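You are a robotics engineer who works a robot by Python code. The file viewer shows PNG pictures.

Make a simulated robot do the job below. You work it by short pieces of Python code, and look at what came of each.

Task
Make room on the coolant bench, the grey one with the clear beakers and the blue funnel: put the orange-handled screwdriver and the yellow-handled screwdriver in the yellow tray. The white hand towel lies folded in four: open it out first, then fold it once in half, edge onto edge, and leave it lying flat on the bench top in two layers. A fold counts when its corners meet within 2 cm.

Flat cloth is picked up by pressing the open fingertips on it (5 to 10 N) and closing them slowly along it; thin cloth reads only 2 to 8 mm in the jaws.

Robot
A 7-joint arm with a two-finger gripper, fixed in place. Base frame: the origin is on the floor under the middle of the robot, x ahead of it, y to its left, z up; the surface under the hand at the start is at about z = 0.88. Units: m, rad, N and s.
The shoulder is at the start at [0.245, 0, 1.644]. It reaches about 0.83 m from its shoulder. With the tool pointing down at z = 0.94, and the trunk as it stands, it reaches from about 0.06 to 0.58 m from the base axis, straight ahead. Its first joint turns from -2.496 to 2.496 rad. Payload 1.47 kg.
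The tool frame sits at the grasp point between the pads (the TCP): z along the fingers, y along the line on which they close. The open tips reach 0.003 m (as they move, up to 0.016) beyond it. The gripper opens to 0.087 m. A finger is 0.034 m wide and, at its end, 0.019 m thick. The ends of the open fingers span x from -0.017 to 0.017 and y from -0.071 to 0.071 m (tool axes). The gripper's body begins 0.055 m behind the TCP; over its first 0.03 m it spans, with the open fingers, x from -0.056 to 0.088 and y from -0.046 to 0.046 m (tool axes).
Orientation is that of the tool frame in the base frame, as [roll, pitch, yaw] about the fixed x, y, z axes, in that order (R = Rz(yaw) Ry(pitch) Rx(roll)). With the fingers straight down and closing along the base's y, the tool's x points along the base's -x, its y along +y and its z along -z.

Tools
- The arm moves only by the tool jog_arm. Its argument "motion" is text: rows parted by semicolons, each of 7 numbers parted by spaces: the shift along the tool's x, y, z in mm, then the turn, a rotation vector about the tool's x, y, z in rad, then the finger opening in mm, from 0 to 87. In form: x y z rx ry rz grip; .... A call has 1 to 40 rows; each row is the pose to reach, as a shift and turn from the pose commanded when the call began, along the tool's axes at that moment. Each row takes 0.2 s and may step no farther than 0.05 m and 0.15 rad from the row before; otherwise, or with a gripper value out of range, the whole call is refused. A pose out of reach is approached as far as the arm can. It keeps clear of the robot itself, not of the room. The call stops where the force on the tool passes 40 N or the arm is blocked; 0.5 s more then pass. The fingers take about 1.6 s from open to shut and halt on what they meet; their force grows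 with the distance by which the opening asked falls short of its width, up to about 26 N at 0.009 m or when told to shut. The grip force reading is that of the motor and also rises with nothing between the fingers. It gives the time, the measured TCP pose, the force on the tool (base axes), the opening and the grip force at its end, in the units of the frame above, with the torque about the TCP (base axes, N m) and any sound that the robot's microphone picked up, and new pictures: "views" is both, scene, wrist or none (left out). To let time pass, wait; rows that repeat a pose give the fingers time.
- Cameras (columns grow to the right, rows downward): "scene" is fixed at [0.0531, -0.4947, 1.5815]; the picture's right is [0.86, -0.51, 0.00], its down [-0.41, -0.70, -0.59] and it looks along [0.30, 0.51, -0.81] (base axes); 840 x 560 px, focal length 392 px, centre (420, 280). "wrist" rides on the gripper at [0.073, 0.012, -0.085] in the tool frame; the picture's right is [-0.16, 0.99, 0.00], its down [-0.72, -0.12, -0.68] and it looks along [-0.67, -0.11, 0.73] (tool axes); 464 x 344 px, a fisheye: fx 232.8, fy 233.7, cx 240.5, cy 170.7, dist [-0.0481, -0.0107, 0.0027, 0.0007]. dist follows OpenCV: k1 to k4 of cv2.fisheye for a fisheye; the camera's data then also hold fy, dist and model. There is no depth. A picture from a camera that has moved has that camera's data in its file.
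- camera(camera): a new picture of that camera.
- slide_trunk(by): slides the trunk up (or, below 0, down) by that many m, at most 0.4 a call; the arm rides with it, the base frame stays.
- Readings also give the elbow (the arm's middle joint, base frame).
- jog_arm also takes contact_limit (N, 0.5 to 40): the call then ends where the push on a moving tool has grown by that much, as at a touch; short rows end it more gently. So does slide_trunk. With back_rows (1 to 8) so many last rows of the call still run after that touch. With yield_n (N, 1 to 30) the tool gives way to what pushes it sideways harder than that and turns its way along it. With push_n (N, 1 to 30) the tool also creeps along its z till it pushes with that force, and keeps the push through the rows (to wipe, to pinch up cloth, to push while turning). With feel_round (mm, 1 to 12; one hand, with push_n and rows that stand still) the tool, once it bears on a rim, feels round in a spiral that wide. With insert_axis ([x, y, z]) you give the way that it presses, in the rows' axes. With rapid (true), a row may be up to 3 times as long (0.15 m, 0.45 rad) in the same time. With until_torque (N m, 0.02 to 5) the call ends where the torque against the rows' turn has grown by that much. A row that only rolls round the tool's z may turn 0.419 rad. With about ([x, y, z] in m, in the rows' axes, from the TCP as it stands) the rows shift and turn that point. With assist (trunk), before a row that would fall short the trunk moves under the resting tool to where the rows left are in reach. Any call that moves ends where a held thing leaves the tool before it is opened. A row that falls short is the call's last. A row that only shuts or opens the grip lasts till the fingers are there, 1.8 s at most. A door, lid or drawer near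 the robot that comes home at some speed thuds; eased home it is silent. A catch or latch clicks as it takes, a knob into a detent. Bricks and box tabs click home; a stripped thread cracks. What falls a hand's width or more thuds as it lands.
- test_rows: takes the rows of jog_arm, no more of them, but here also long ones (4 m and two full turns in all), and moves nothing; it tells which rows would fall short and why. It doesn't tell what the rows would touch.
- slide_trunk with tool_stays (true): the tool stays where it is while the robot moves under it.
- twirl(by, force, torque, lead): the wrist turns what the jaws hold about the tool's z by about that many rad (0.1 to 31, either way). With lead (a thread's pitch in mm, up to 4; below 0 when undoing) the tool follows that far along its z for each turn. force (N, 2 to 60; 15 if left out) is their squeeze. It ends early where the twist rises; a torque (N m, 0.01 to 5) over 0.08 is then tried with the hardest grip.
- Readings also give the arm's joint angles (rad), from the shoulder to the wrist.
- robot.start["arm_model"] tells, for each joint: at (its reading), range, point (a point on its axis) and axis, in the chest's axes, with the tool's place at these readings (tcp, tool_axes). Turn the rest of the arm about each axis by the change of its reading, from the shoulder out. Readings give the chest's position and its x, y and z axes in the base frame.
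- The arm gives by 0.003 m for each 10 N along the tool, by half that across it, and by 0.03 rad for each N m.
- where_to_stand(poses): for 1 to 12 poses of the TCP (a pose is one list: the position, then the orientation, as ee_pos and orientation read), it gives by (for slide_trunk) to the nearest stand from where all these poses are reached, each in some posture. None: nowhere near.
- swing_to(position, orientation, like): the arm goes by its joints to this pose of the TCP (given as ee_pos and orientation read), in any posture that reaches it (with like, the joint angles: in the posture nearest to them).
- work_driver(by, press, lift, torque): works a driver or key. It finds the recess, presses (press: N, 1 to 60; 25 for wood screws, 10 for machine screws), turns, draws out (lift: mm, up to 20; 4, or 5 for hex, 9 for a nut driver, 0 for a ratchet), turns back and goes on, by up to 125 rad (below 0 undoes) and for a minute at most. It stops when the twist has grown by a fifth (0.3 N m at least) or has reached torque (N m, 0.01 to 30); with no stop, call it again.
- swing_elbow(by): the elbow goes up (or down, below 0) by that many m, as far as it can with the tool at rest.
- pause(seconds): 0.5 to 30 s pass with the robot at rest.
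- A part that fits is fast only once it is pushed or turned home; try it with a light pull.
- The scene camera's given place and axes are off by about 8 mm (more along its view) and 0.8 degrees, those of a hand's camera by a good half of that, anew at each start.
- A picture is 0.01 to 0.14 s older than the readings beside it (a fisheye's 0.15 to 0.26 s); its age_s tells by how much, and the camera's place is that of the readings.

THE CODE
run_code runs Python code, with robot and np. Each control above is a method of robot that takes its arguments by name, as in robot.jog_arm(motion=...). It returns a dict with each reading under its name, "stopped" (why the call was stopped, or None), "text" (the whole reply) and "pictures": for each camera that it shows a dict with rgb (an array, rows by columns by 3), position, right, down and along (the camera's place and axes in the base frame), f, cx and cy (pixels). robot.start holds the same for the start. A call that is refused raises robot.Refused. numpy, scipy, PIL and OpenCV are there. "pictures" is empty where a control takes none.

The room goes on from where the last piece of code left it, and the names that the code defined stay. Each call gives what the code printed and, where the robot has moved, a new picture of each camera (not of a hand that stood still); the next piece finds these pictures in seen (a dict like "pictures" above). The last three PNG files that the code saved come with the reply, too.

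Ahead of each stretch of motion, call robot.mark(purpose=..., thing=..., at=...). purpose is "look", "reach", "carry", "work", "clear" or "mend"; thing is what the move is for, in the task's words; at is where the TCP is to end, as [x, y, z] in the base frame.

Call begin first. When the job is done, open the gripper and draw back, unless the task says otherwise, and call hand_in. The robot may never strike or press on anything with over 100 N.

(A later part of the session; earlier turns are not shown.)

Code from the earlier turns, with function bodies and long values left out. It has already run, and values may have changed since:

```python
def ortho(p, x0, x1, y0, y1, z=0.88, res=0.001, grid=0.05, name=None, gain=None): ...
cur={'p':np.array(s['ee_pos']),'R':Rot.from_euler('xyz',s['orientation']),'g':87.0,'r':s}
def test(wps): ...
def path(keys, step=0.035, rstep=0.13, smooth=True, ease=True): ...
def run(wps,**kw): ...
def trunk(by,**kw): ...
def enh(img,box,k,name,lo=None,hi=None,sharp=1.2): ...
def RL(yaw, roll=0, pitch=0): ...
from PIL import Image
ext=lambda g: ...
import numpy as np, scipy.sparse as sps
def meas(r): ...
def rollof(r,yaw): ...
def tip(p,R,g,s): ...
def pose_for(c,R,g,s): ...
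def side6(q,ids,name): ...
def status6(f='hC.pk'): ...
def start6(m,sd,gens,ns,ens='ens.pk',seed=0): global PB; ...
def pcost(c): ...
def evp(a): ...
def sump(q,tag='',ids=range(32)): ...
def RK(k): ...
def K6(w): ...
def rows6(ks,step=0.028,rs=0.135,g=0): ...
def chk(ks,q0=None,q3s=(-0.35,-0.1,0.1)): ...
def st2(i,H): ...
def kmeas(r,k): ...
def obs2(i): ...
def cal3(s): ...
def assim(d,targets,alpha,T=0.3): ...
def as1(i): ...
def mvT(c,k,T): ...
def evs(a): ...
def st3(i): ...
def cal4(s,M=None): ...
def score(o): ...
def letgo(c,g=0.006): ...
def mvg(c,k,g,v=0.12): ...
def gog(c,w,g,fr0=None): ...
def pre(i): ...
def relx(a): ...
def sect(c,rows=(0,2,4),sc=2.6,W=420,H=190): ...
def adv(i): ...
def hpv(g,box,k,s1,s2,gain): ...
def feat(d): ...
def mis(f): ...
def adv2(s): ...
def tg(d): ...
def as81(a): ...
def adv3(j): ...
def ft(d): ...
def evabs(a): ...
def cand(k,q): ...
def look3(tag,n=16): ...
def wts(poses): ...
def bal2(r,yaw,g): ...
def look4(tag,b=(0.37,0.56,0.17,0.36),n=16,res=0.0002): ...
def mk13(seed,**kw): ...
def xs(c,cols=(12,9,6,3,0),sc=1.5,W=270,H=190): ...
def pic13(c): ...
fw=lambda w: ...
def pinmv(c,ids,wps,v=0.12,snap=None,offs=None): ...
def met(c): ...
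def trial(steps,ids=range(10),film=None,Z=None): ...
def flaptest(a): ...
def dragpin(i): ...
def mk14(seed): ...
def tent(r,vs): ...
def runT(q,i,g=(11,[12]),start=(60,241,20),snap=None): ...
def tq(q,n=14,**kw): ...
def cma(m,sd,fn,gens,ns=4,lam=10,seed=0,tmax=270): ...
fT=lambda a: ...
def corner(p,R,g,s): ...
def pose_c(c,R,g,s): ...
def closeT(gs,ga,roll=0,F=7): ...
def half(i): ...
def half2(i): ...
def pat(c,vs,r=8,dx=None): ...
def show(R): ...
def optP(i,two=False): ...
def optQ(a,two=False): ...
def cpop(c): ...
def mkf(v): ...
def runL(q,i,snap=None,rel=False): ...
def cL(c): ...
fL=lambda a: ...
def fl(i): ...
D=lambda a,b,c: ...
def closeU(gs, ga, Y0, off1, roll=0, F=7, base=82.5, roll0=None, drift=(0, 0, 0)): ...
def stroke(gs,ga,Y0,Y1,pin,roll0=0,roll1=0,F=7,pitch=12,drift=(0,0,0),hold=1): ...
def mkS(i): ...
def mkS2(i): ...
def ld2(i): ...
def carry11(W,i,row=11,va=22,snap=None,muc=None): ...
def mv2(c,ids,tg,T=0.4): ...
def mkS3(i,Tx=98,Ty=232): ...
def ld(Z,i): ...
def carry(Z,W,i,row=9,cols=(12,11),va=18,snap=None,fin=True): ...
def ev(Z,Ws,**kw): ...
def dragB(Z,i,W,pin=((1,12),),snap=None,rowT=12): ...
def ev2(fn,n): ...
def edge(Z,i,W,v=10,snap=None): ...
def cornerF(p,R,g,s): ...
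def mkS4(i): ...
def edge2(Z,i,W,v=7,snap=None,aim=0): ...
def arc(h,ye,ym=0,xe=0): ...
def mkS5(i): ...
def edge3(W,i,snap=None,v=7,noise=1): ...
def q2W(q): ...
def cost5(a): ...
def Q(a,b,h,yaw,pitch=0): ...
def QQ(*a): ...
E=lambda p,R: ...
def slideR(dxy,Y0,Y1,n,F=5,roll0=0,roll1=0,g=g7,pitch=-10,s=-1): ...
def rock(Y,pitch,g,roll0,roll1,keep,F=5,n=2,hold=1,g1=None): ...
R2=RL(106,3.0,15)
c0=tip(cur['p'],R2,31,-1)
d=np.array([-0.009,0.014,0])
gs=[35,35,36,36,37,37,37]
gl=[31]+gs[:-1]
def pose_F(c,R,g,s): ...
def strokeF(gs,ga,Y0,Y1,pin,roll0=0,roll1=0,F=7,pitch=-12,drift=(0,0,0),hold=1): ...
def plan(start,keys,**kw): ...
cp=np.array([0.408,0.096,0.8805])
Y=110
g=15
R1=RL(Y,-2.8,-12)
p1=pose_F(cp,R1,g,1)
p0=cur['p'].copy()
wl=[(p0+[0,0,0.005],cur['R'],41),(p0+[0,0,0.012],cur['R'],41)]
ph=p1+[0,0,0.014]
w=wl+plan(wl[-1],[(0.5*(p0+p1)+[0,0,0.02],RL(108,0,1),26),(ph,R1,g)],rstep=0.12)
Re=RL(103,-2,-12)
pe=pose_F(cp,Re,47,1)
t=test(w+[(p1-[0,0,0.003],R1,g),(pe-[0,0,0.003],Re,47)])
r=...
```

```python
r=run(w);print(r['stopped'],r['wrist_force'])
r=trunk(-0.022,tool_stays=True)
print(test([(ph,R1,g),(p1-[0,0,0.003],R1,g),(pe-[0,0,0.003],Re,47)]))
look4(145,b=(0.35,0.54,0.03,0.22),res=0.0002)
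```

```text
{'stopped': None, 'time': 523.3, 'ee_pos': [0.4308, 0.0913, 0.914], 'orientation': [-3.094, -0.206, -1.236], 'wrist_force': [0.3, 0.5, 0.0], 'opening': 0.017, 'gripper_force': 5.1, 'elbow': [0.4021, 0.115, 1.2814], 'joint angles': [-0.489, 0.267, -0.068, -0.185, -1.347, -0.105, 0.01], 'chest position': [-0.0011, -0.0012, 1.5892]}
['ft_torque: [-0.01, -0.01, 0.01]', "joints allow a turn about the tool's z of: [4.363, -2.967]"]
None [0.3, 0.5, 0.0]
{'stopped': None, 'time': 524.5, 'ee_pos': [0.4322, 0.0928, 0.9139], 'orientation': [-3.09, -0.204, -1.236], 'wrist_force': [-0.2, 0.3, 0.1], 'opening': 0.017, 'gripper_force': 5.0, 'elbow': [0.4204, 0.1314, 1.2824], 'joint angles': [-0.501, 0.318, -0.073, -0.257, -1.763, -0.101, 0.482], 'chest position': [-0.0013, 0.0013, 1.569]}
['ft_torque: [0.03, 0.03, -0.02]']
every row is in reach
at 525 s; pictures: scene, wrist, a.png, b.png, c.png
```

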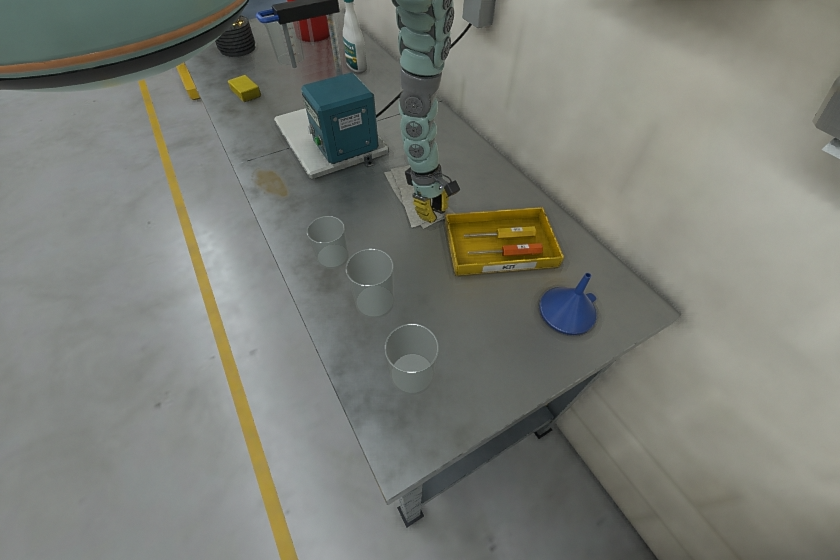

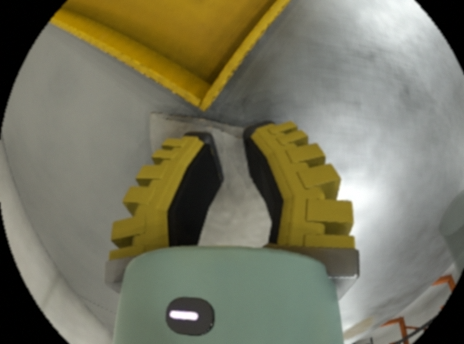

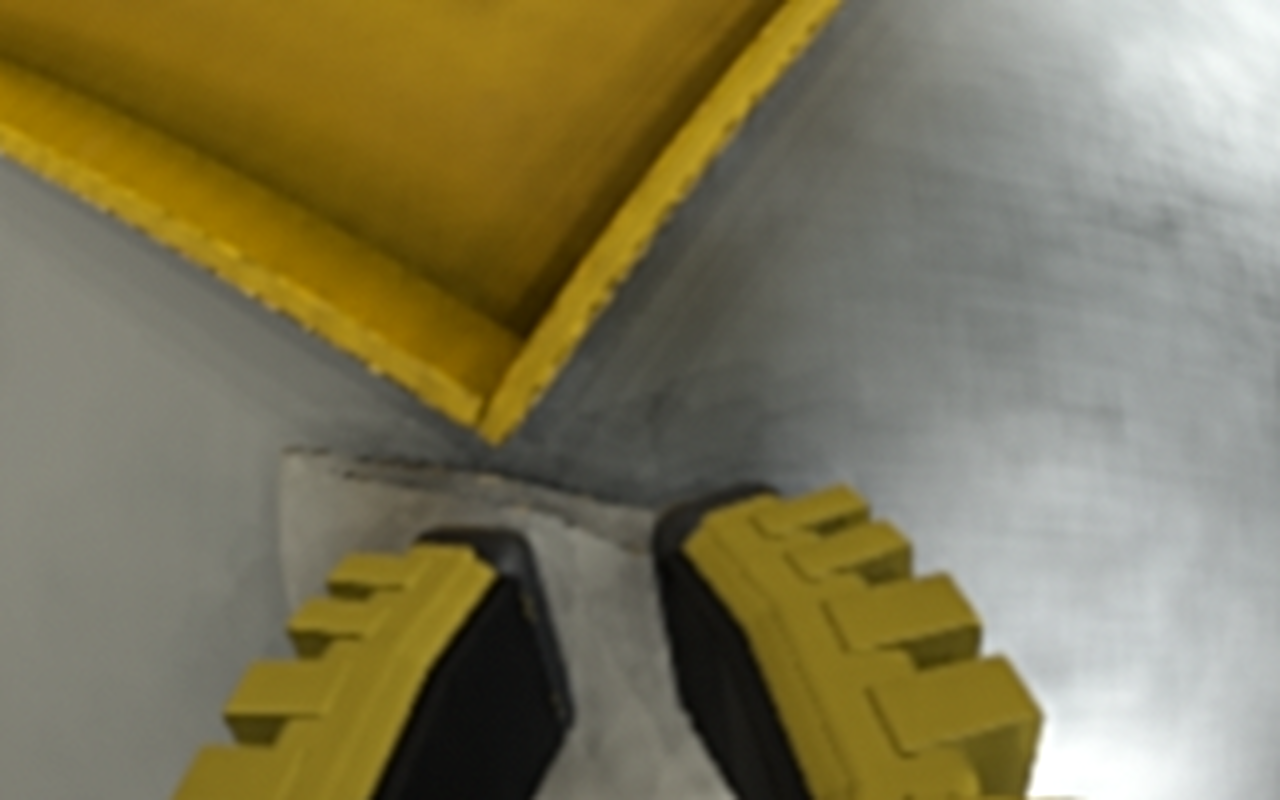

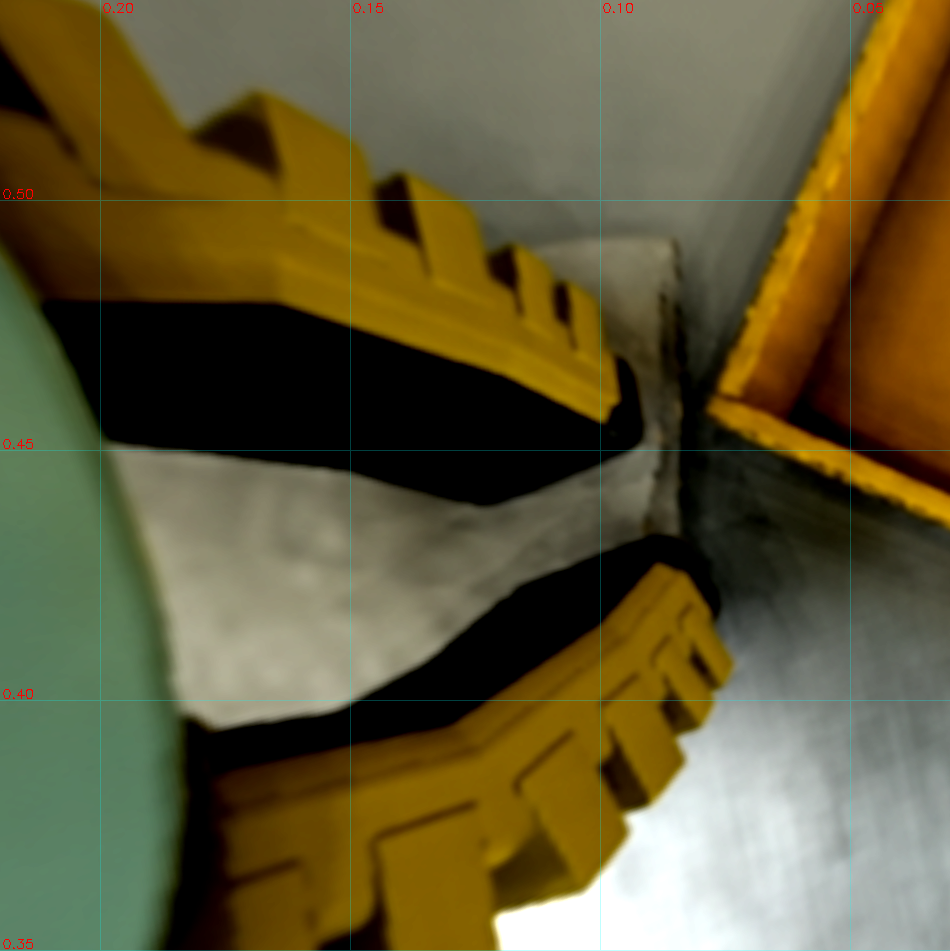

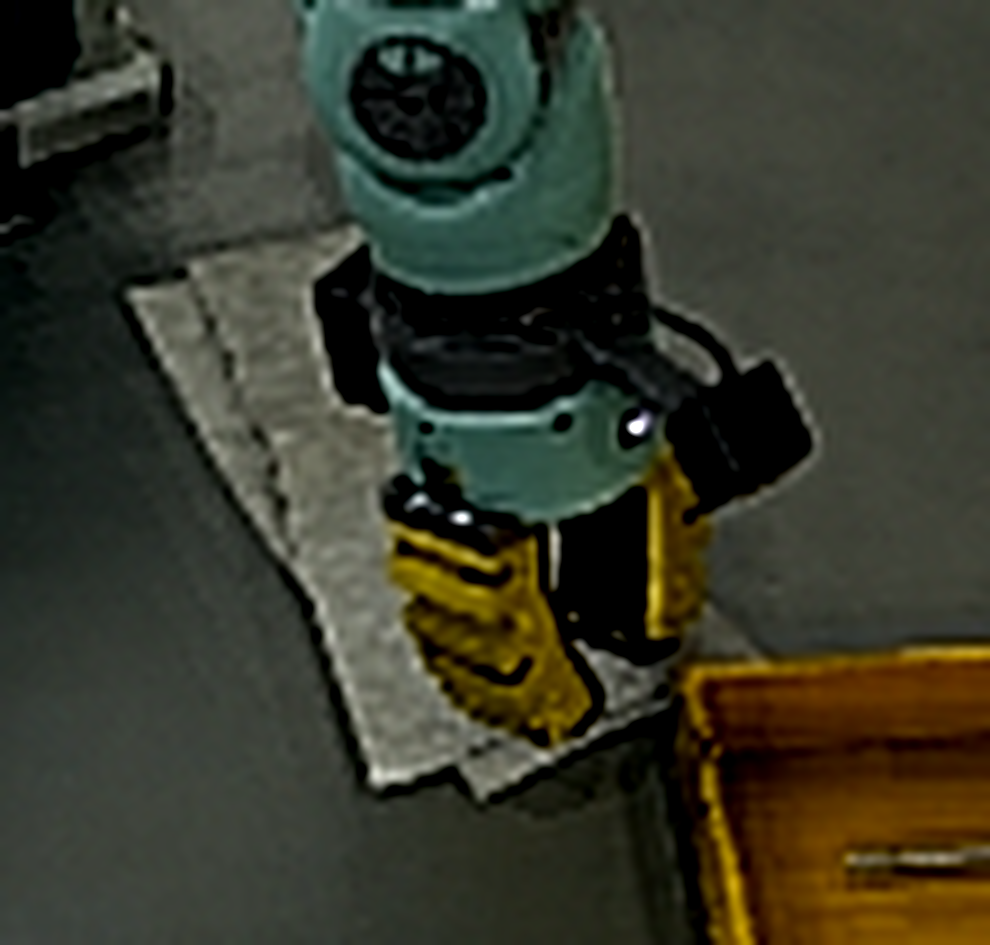

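```python
cp=np.array([0.406,0.0915,0.8805]);p1=pose_F(cp,R1,g,1)
pa=p1+[0,0,0.008];pb=p1-[0,0,0.006]
r=run([(pa*(1-f)+pb*f,R1,g) for f in (0,0.25,0.5,0.75,1)],contact_limit=4)
print(r['ee_pos'],bal2(r,Y,g),rollof(r,Y));pm,Rm=meas(r);print(cornerF(pm,Rm,g,1),cornerF(pm,Rm,g,-1))
look4(146,b=(0.35,0.52,0.03,0.2),res=0.0002)
enh(S146['rgb'],(400,195,455,240),18,'c.png',lo=40,hi=220,sharp=0.8)
```

```text
{'stopped': "stopped in row 5: the force on the tool changed by as much as was asked; the commanded pose now lies on the row's line, as far along as the tool got", 'time': 526.4, 'ee_pos': [0.4284, 0.0849, 0.8996], 'orientation': [-3.09, -0.212, -1.226], 'wrist_force': [-1.0, -0.3, 1.6], 'opening': 0.017, 'gripper_force': 5.3, 'elbow': [0.4079, 0.1206, 1.268], 'joint angles': [-0.559, 0.288, -0.042, -0.22, -1.611, -0.091, 0.312], 'chest position': [-0.0013, 0.0013, 1.5691]}
['ft_torque: [0.03, 0.05, 0.01]', "joints allow a turn about the tool's z of: [3.491, -3.316]", "stopped in row 5: the force on the tool changed by as much as was asked; the commanded pose now lies on the row's line, as far along as the tool got"]
[0.4284, 0.0849, 0.8996] (np.float64(1.6), np.float64(12.2), np.float64(1.0), 'half span', 21.0) (np.float64(-2.903298749572014), np.float64(-12.05238641886038))
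[0.40511802 0.09027127 0.87885634] [0.44439263 0.10486012 0.88097126]
at 526 s; pictures: scene, wrist, a.png, b.png, c.png
```

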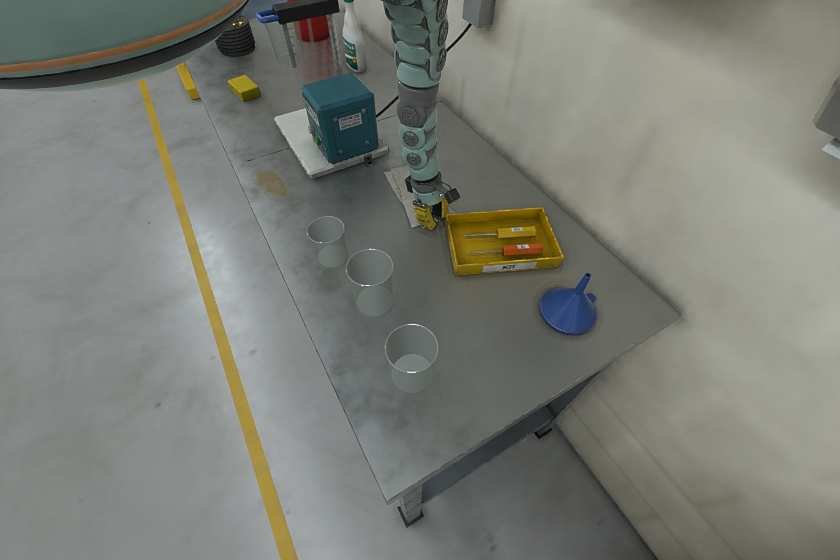

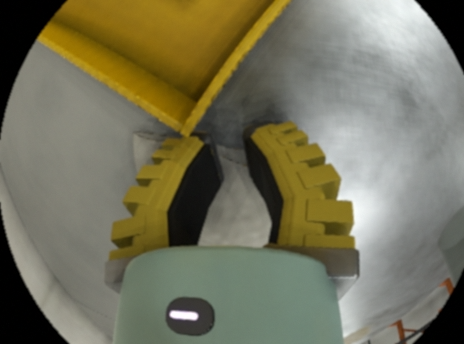

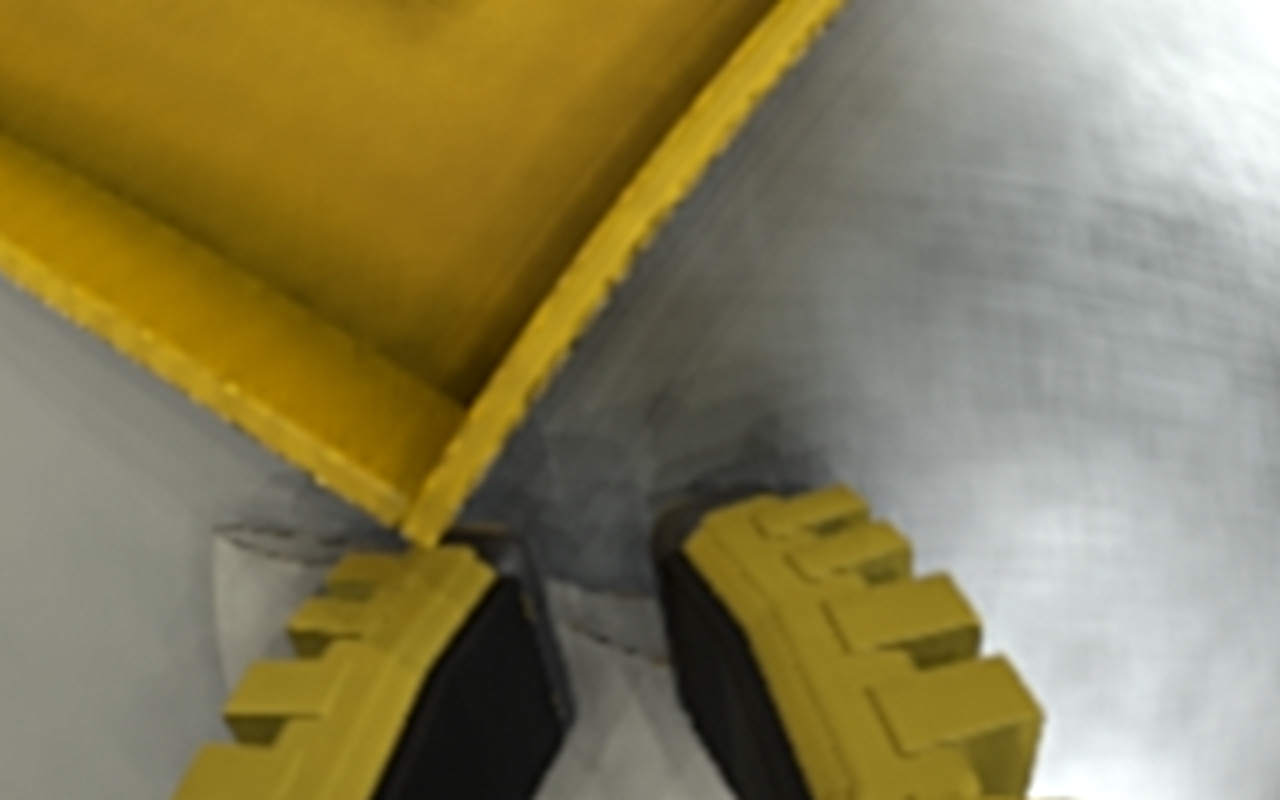

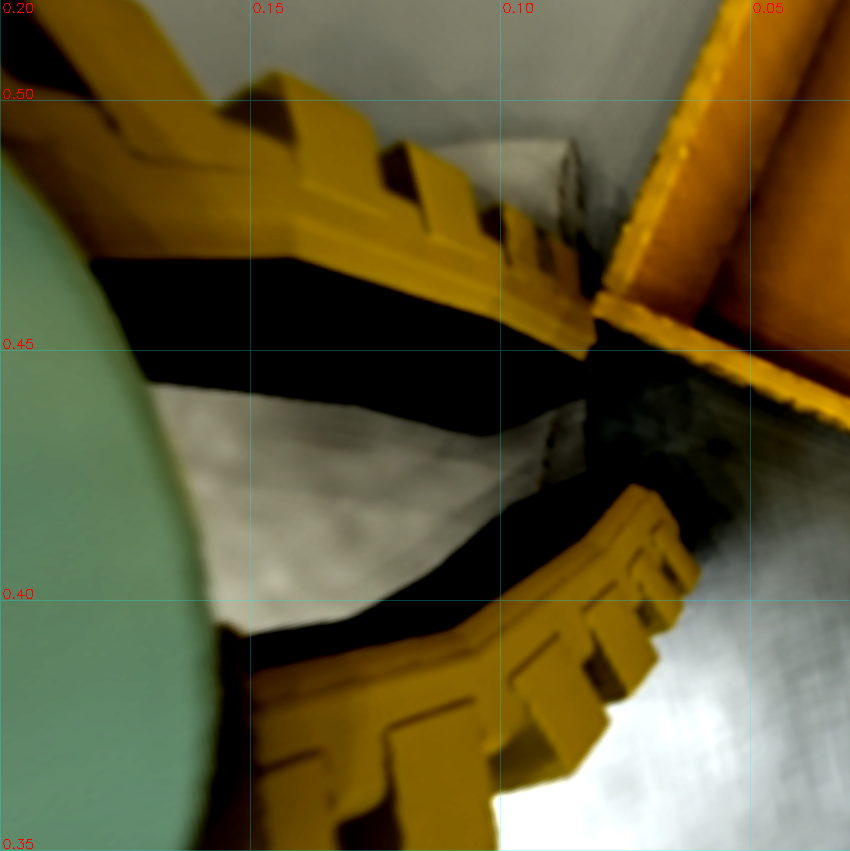

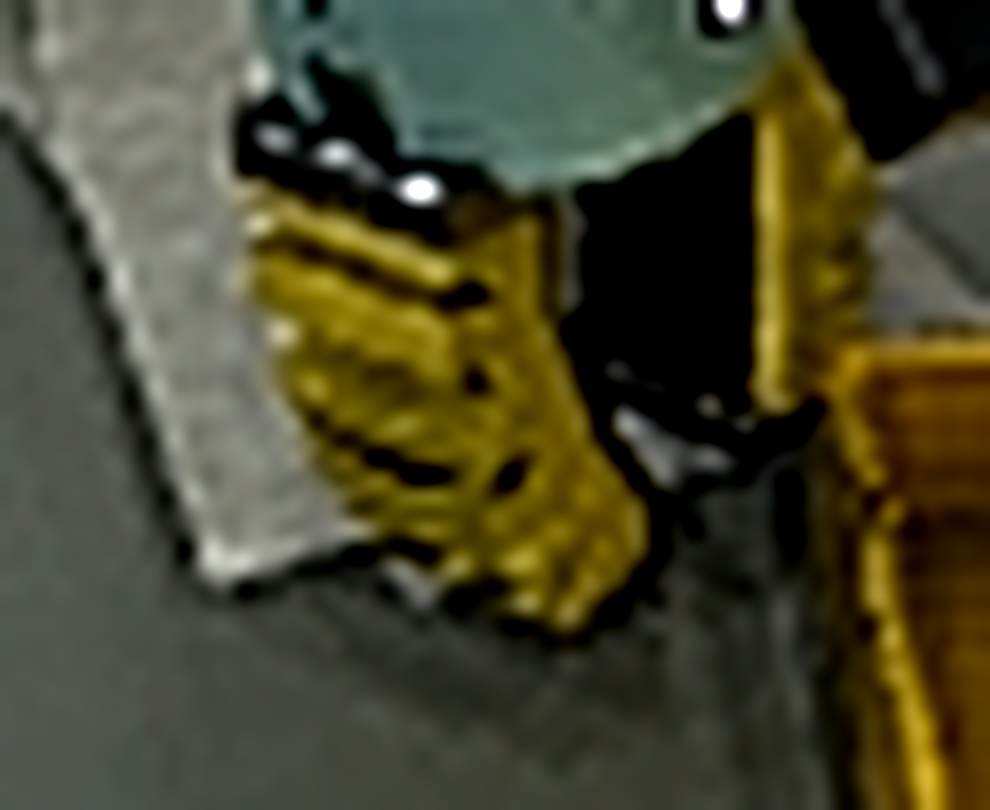

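```python
cur['R']=R1
r=strokeF([15,15,18,21,24,27,30],15,110,107,1,roll0=-2.8,roll1=-2.2,F=6.5,pitch=-12)
pm,Rm=meas(r);print(cornerF(pm,Rm,30,1),cornerF(pm,Rm,30,-1))
look4(147,b=(0.35,0.54,0.03,0.22),res=0.0002)
A=ortho(S146,0.34,0.56,0.02,0.34,z=0.885,res=0.0004,gain=(30,170));B=ortho(S147,0.34,0.56,0.02,0.34,z=0.885,res=0.0004,gain=(30,170))
Image.fromarray(np.vstack([A,B])).save('c.png')
```

```text
{'stopped': None, 'time': 528.3, 'ee_pos': [0.4364, 0.0864, 0.8996], 'orientation': [-3.103, -0.212, -1.275], 'wrist_force': [-1.8, -0.9, 8.0], 'opening': 0.0321, 'gripper_force': 4.5, 'elbow': [0.4141, 0.1146, 1.266], 'joint angles': [-0.473, 0.281, -0.066, -0.199, -1.339, -0.105, 0.031], 'chest position': [-0.0012, 0.0013, 1.5691]}
['ft_torque: [0.01, 0.12, 0.0]', "joints allow a turn about the tool's z of: [4.363, -2.967]"]
(np.float64(8.0), np.float64(10.0), np.float64(2.0), 'half span', 28.7) (np.float64(-2.1996879522052084), np.float64(-12.048951617341002))
[0.40575303 0.09069293 0.87939328] [0.46048345 0.10785843 0.88155837]
at 528 s; pictures: scene, wrist, a.png, b.png, c.png
```

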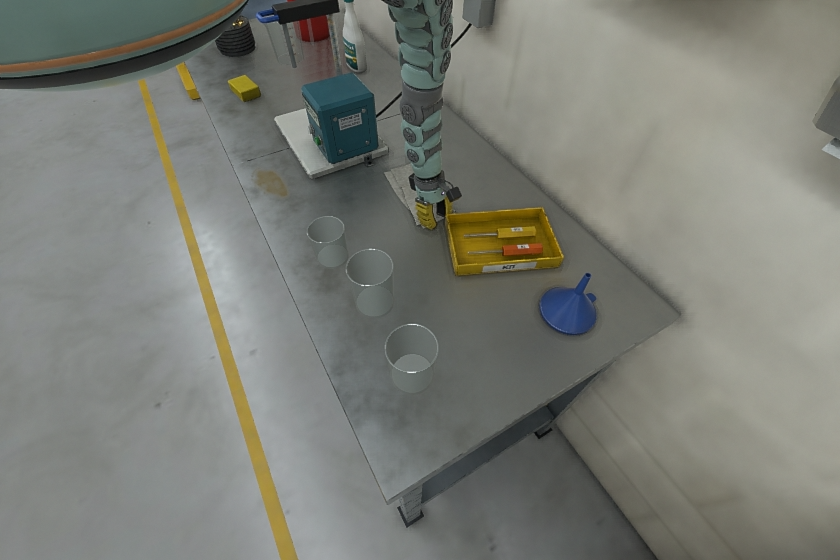

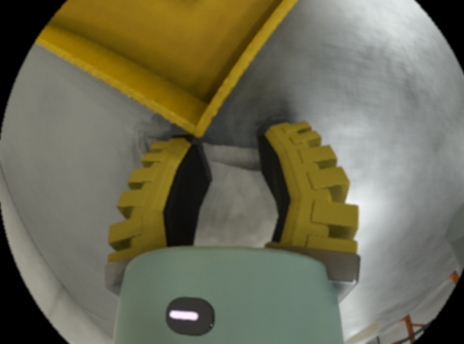

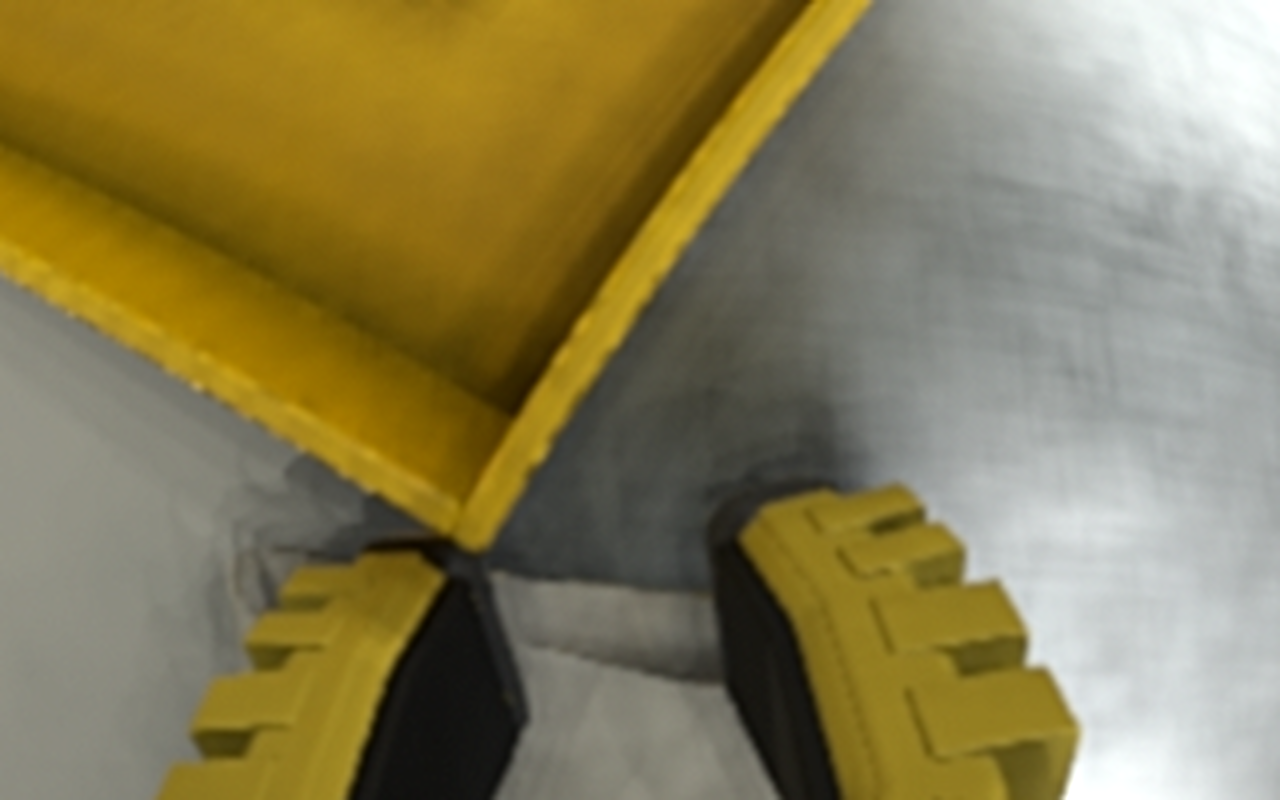

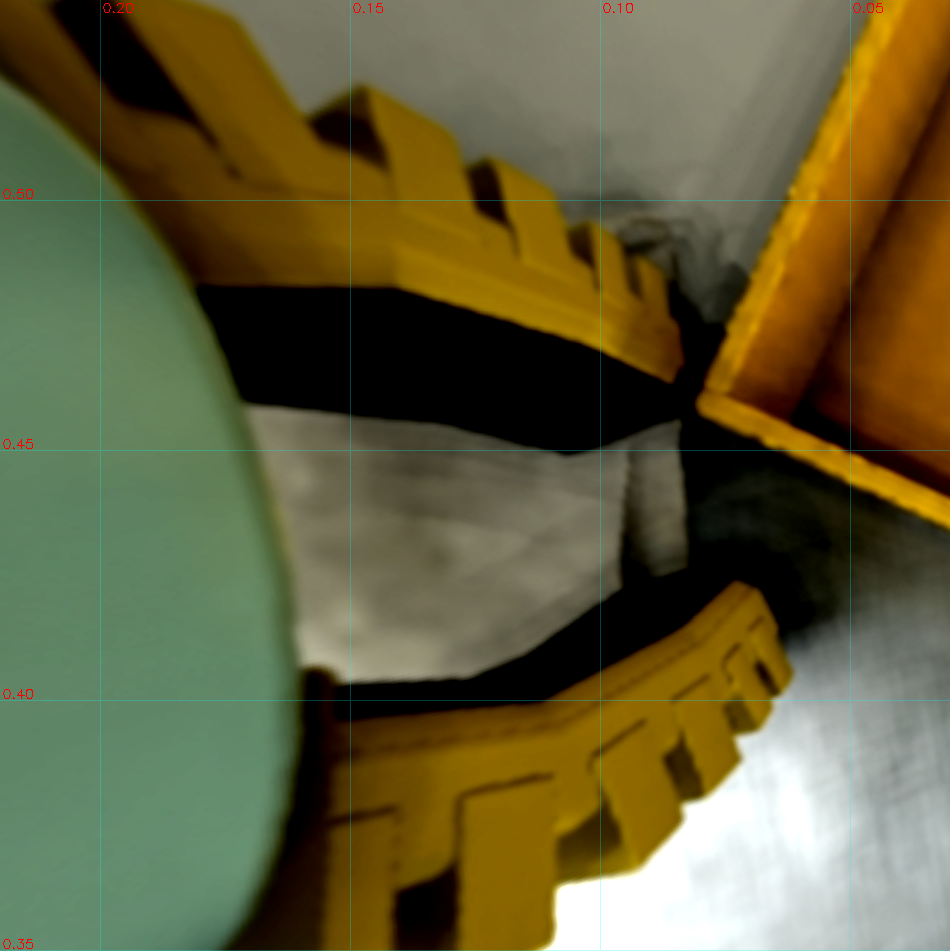

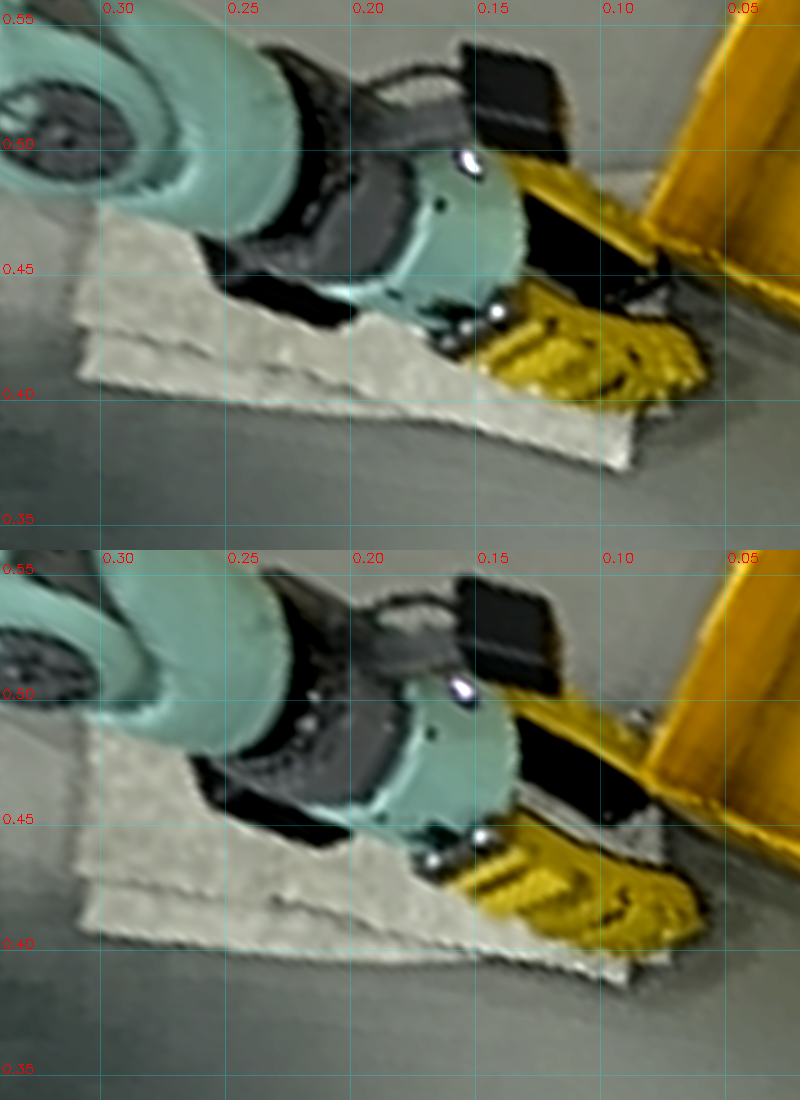

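```python
cur['R']=RL(107,-2.2,-12)
r=strokeF([33,36,39,42,45,48],30,107,101,1,roll0=-2.2,roll1=-1.9,F=6.5,pitch=-12)
pm,Rm=meas(r);print(cornerF(pm,Rm,48,1),cornerF(pm,Rm,48,-1))
look4(148,b=(0.35,0.54,0.03,0.22),res=0.0002)
Image.fromarray(ortho(S148,0.34,0.56,0.02,0.34,z=0.885,res=0.0003,gain=(30,170))).save('c.png')
```

```text
{'stopped': None, 'time': 530.6, 'ee_pos': [0.4442, 0.0848, 0.8989], 'orientation': [-3.114, -0.211, -1.378], 'wrist_force': [0.0, -0.1, 7.9], 'opening': 0.05, 'gripper_force': 4.3, 'elbow': [0.4203, 0.1018, 1.2653], 'joint angles': [-0.33, 0.271, -0.103, -0.169, -1.127, -0.131, -0.183], 'chest position': [-0.0011, 0.0014, 1.5691]}
['ft_torque: [0.02, 0.13, -0.04]', "joints allow a turn about the tool's z of: [4.189, -2.793]"]
(np.float64(7.9), np.float64(15.6), np.float64(0.0), 'half span', 38.0) (np.float64(-1.5904590048294054), np.float64(-11.994051211203216))
[0.40472311 0.09089086 0.88095486] [0.47914367 0.1058664  0.88300351]
at 531 s; pictures: scene, wrist, a.png, b.png, c.png
```

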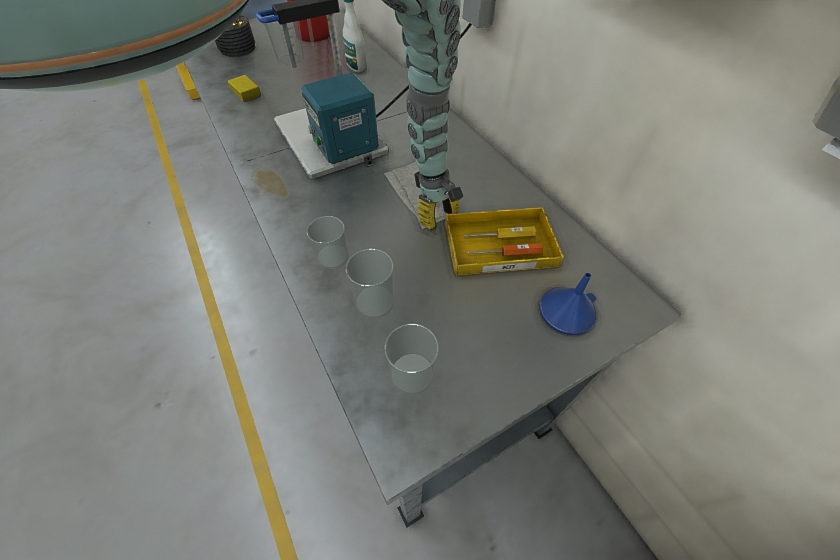

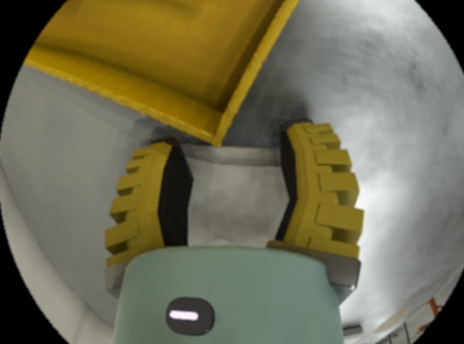

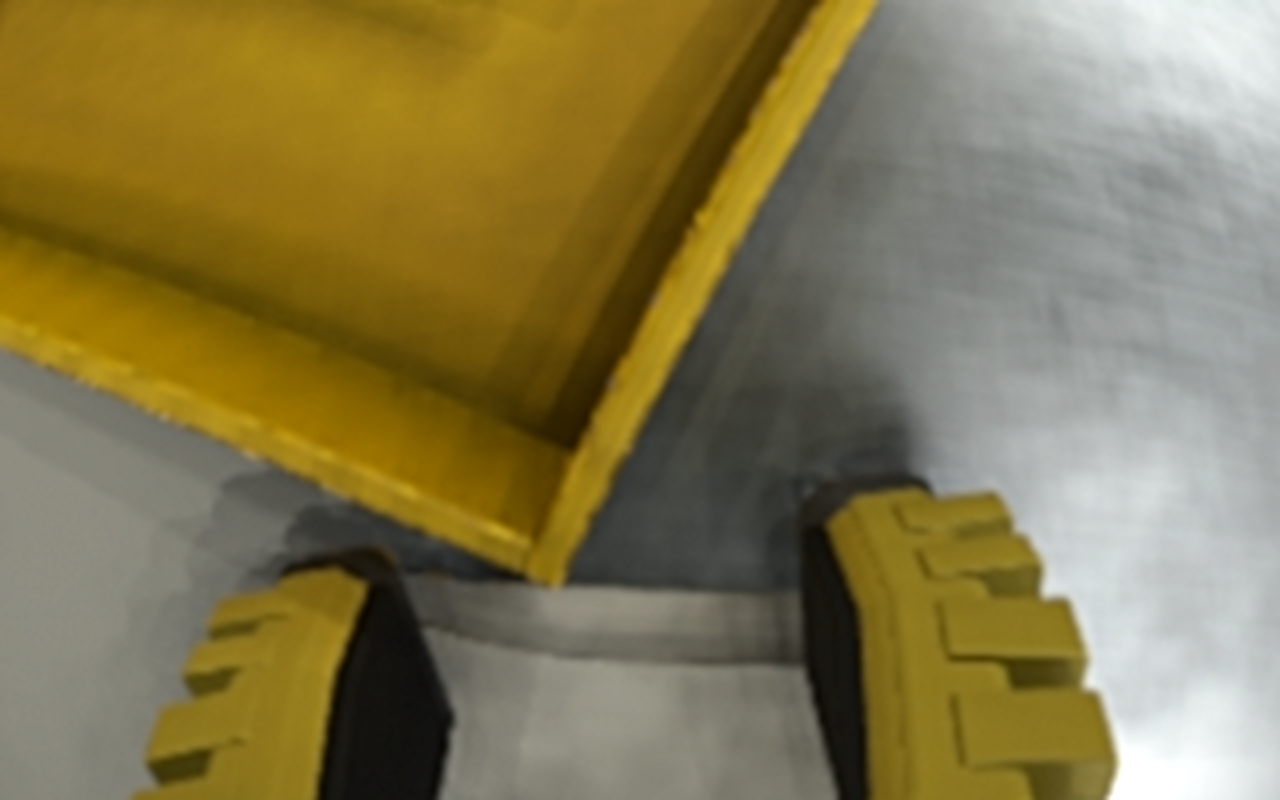

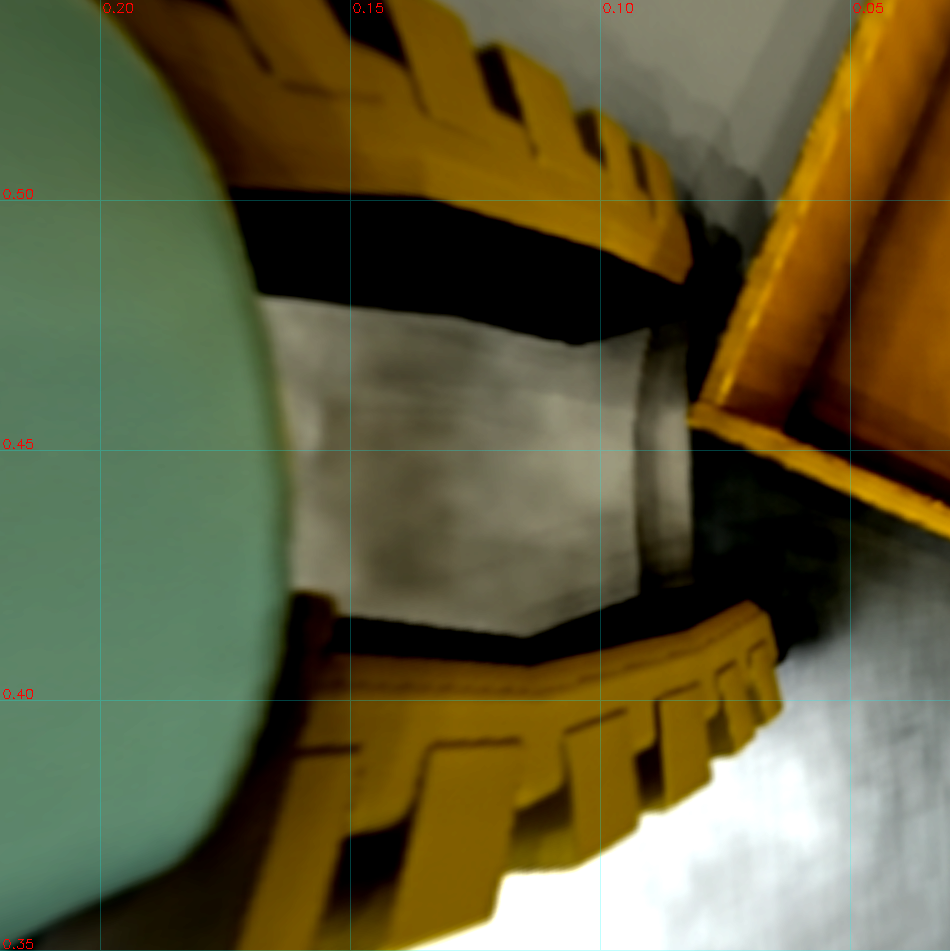

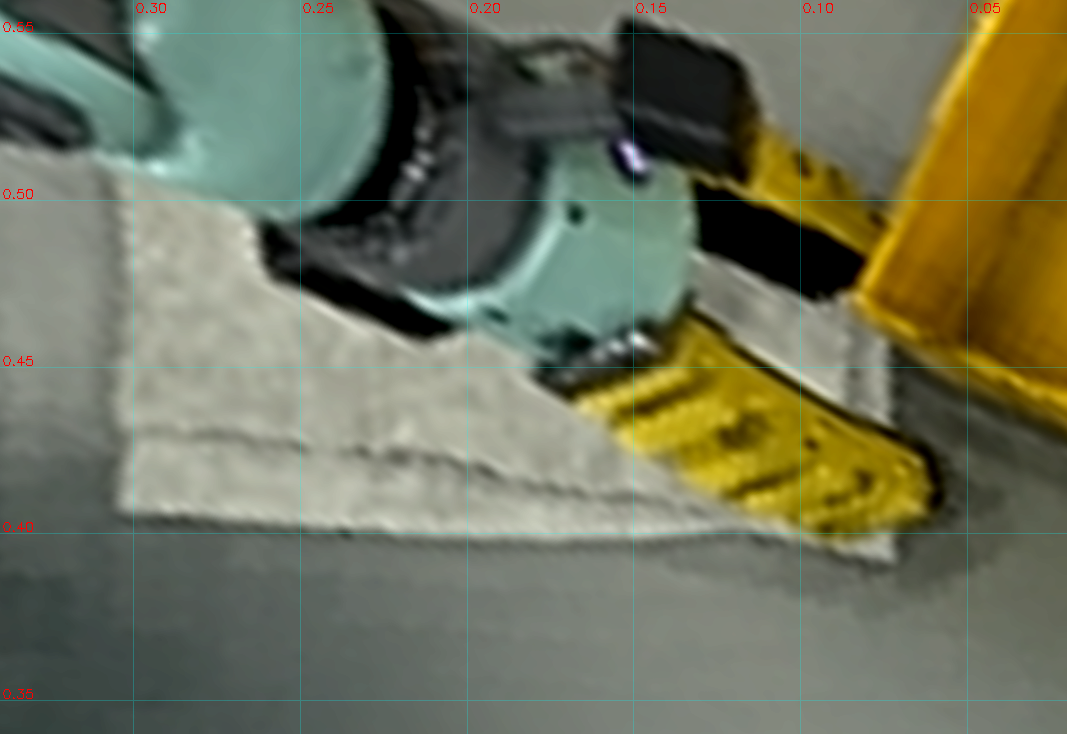

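```python
robot.mark(purpose='clear',thing='white hand towel',at=[0.448,0.088,0.955])
p0=cur['p'].copy();Rr=cur['R']
w=[(p0+[0.001,0,0.004],Rr,52),(p0+[0.003,0.001,0.010],Rr,54),(p0+[0.005,0.003,0.018],Rr,56)];print(test(w))
r=run(w);print(r['stopped'])
r=trunk(0.04)
look4(149,b=(0.35,0.56,0.03,0.34),res=0.0003)
Image.fromarray(ortho(S149,0.34,0.56,0.02,0.34,z=0.885,res=0.0003,gain=(30,170))).save('c.png')
```

```text
every row is in reach
{'stopped': None, 'time': 531.7, 'ee_pos': [0.4494, 0.0873, 0.9139], 'orientation': [-3.11, -0.211, -1.376], 'wrist_force': [0.1, 0.1, 1.4], 'opening': 0.0573, 'gripper_force': 3.2, 'elbow': [0.4295, 0.1168, 1.2812], 'joint angles': [-0.424, 0.312, -0.077, -0.22, -1.248, -0.106, 0.023], 'chest position': [-0.0013, 0.0013, 1.5691]}
['ft_torque: [0.0, 0.0, 0.03]', "joints allow a turn about the tool's z of: [4.363, -2.967]"]
None
{'stopped': None, 'time': 532.9, 'ee_pos': [0.4494, 0.0874, 0.9558], 'orientation': [-3.11, -0.211, -1.376], 'wrist_force': [-0.4, 1.2, 0.1], 'opening': 0.0573, 'gripper_force': 3.9, 'elbow': [0.4324, 0.1189, 1.3199], 'joint angles': [-0.433, 0.311, -0.075, -0.22, -1.232, -0.106, 0.01], 'chest position': [-0.0003, 0.0011, 1.6087]}
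['ft_torque: [-0.01, 0.03, 0.02]']
at 533 s; pictures: scene, wrist, a.png, b.png, c.png
```

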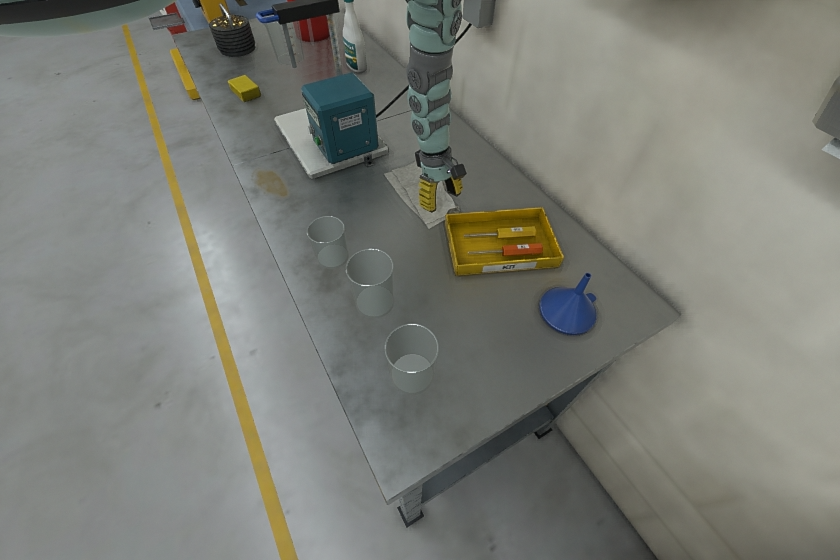

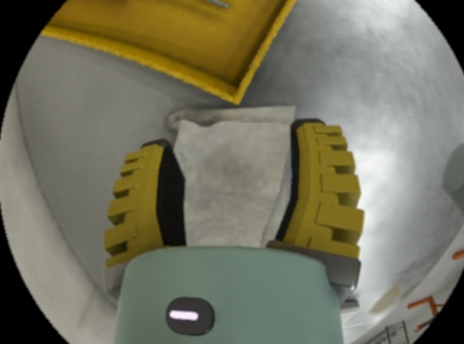

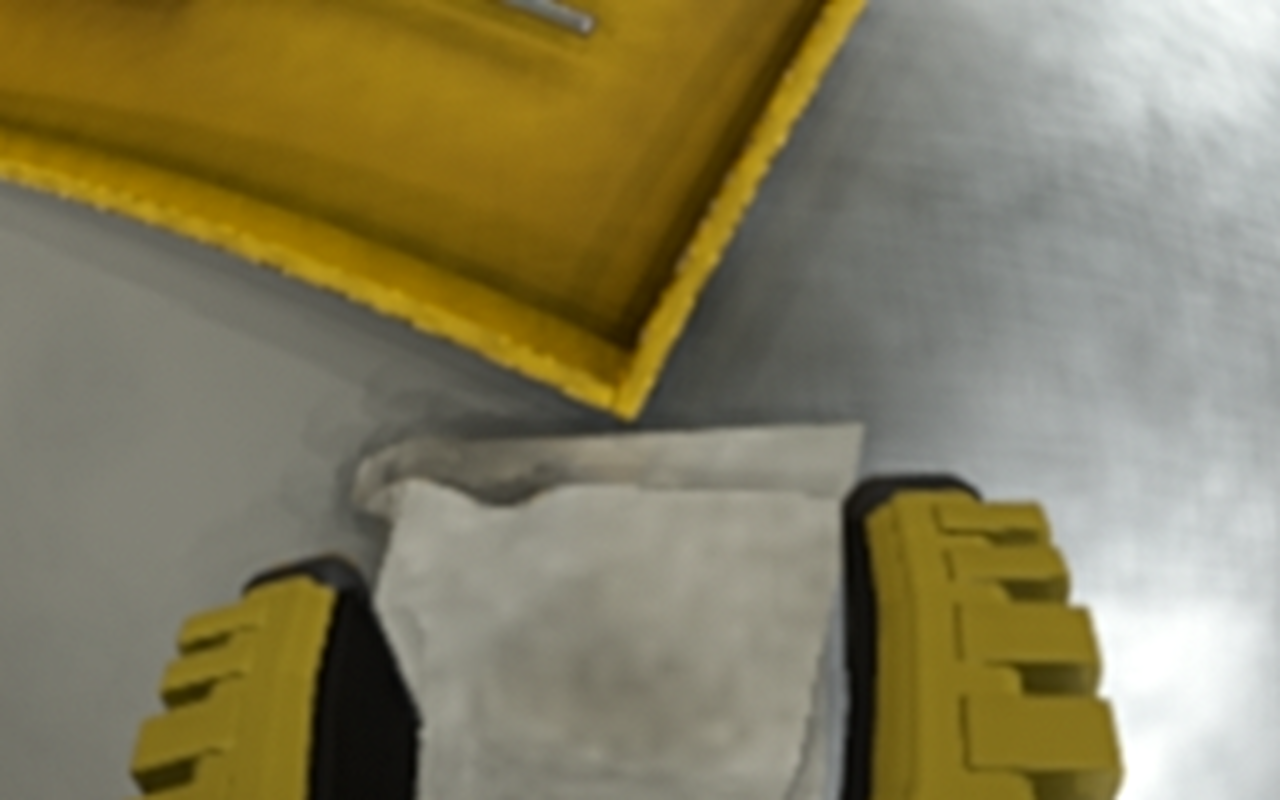

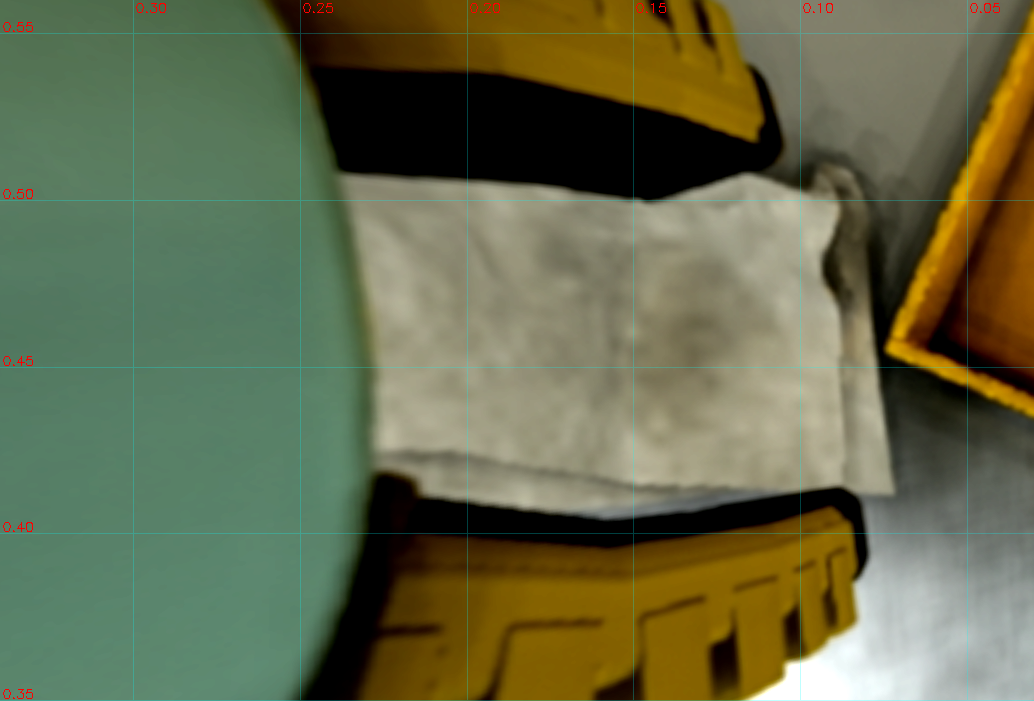

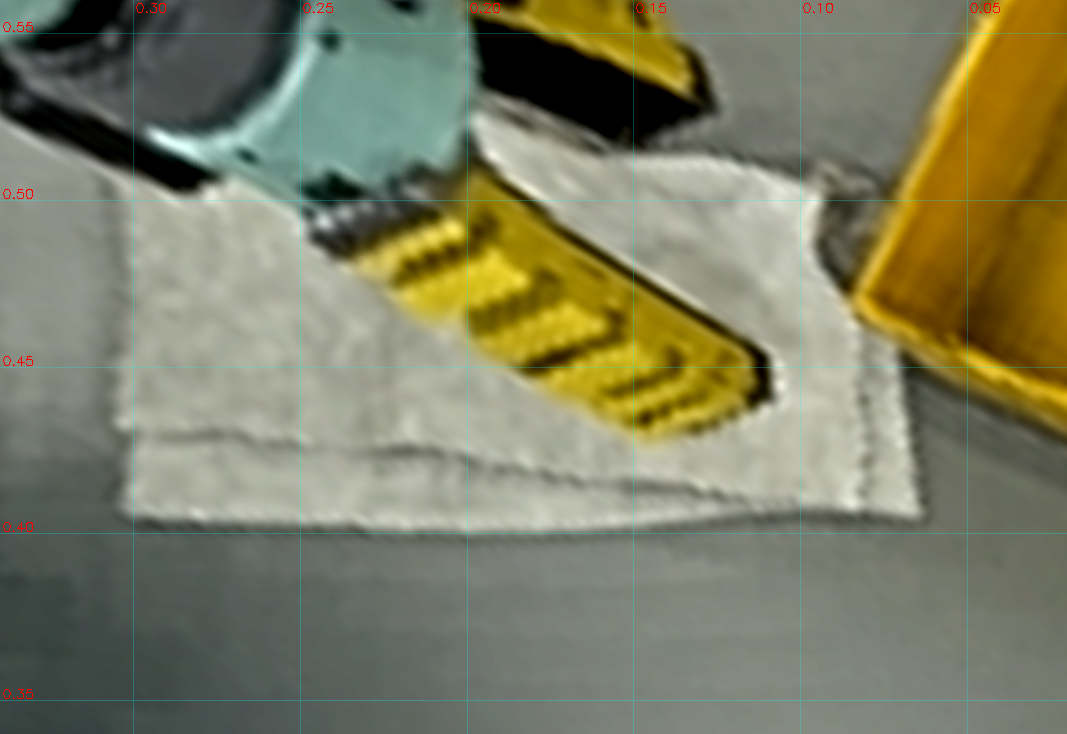

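```python
enh(W149['rgb'],(155,95,235,165),12,'a.png',sharp=0.8)
enh(S149['rgb'],(430,185,470,220),24,'b.png',lo=40,hi=220,sharp=0.8)
```

```text
at 533 s; pictures: a.png, b.png
```

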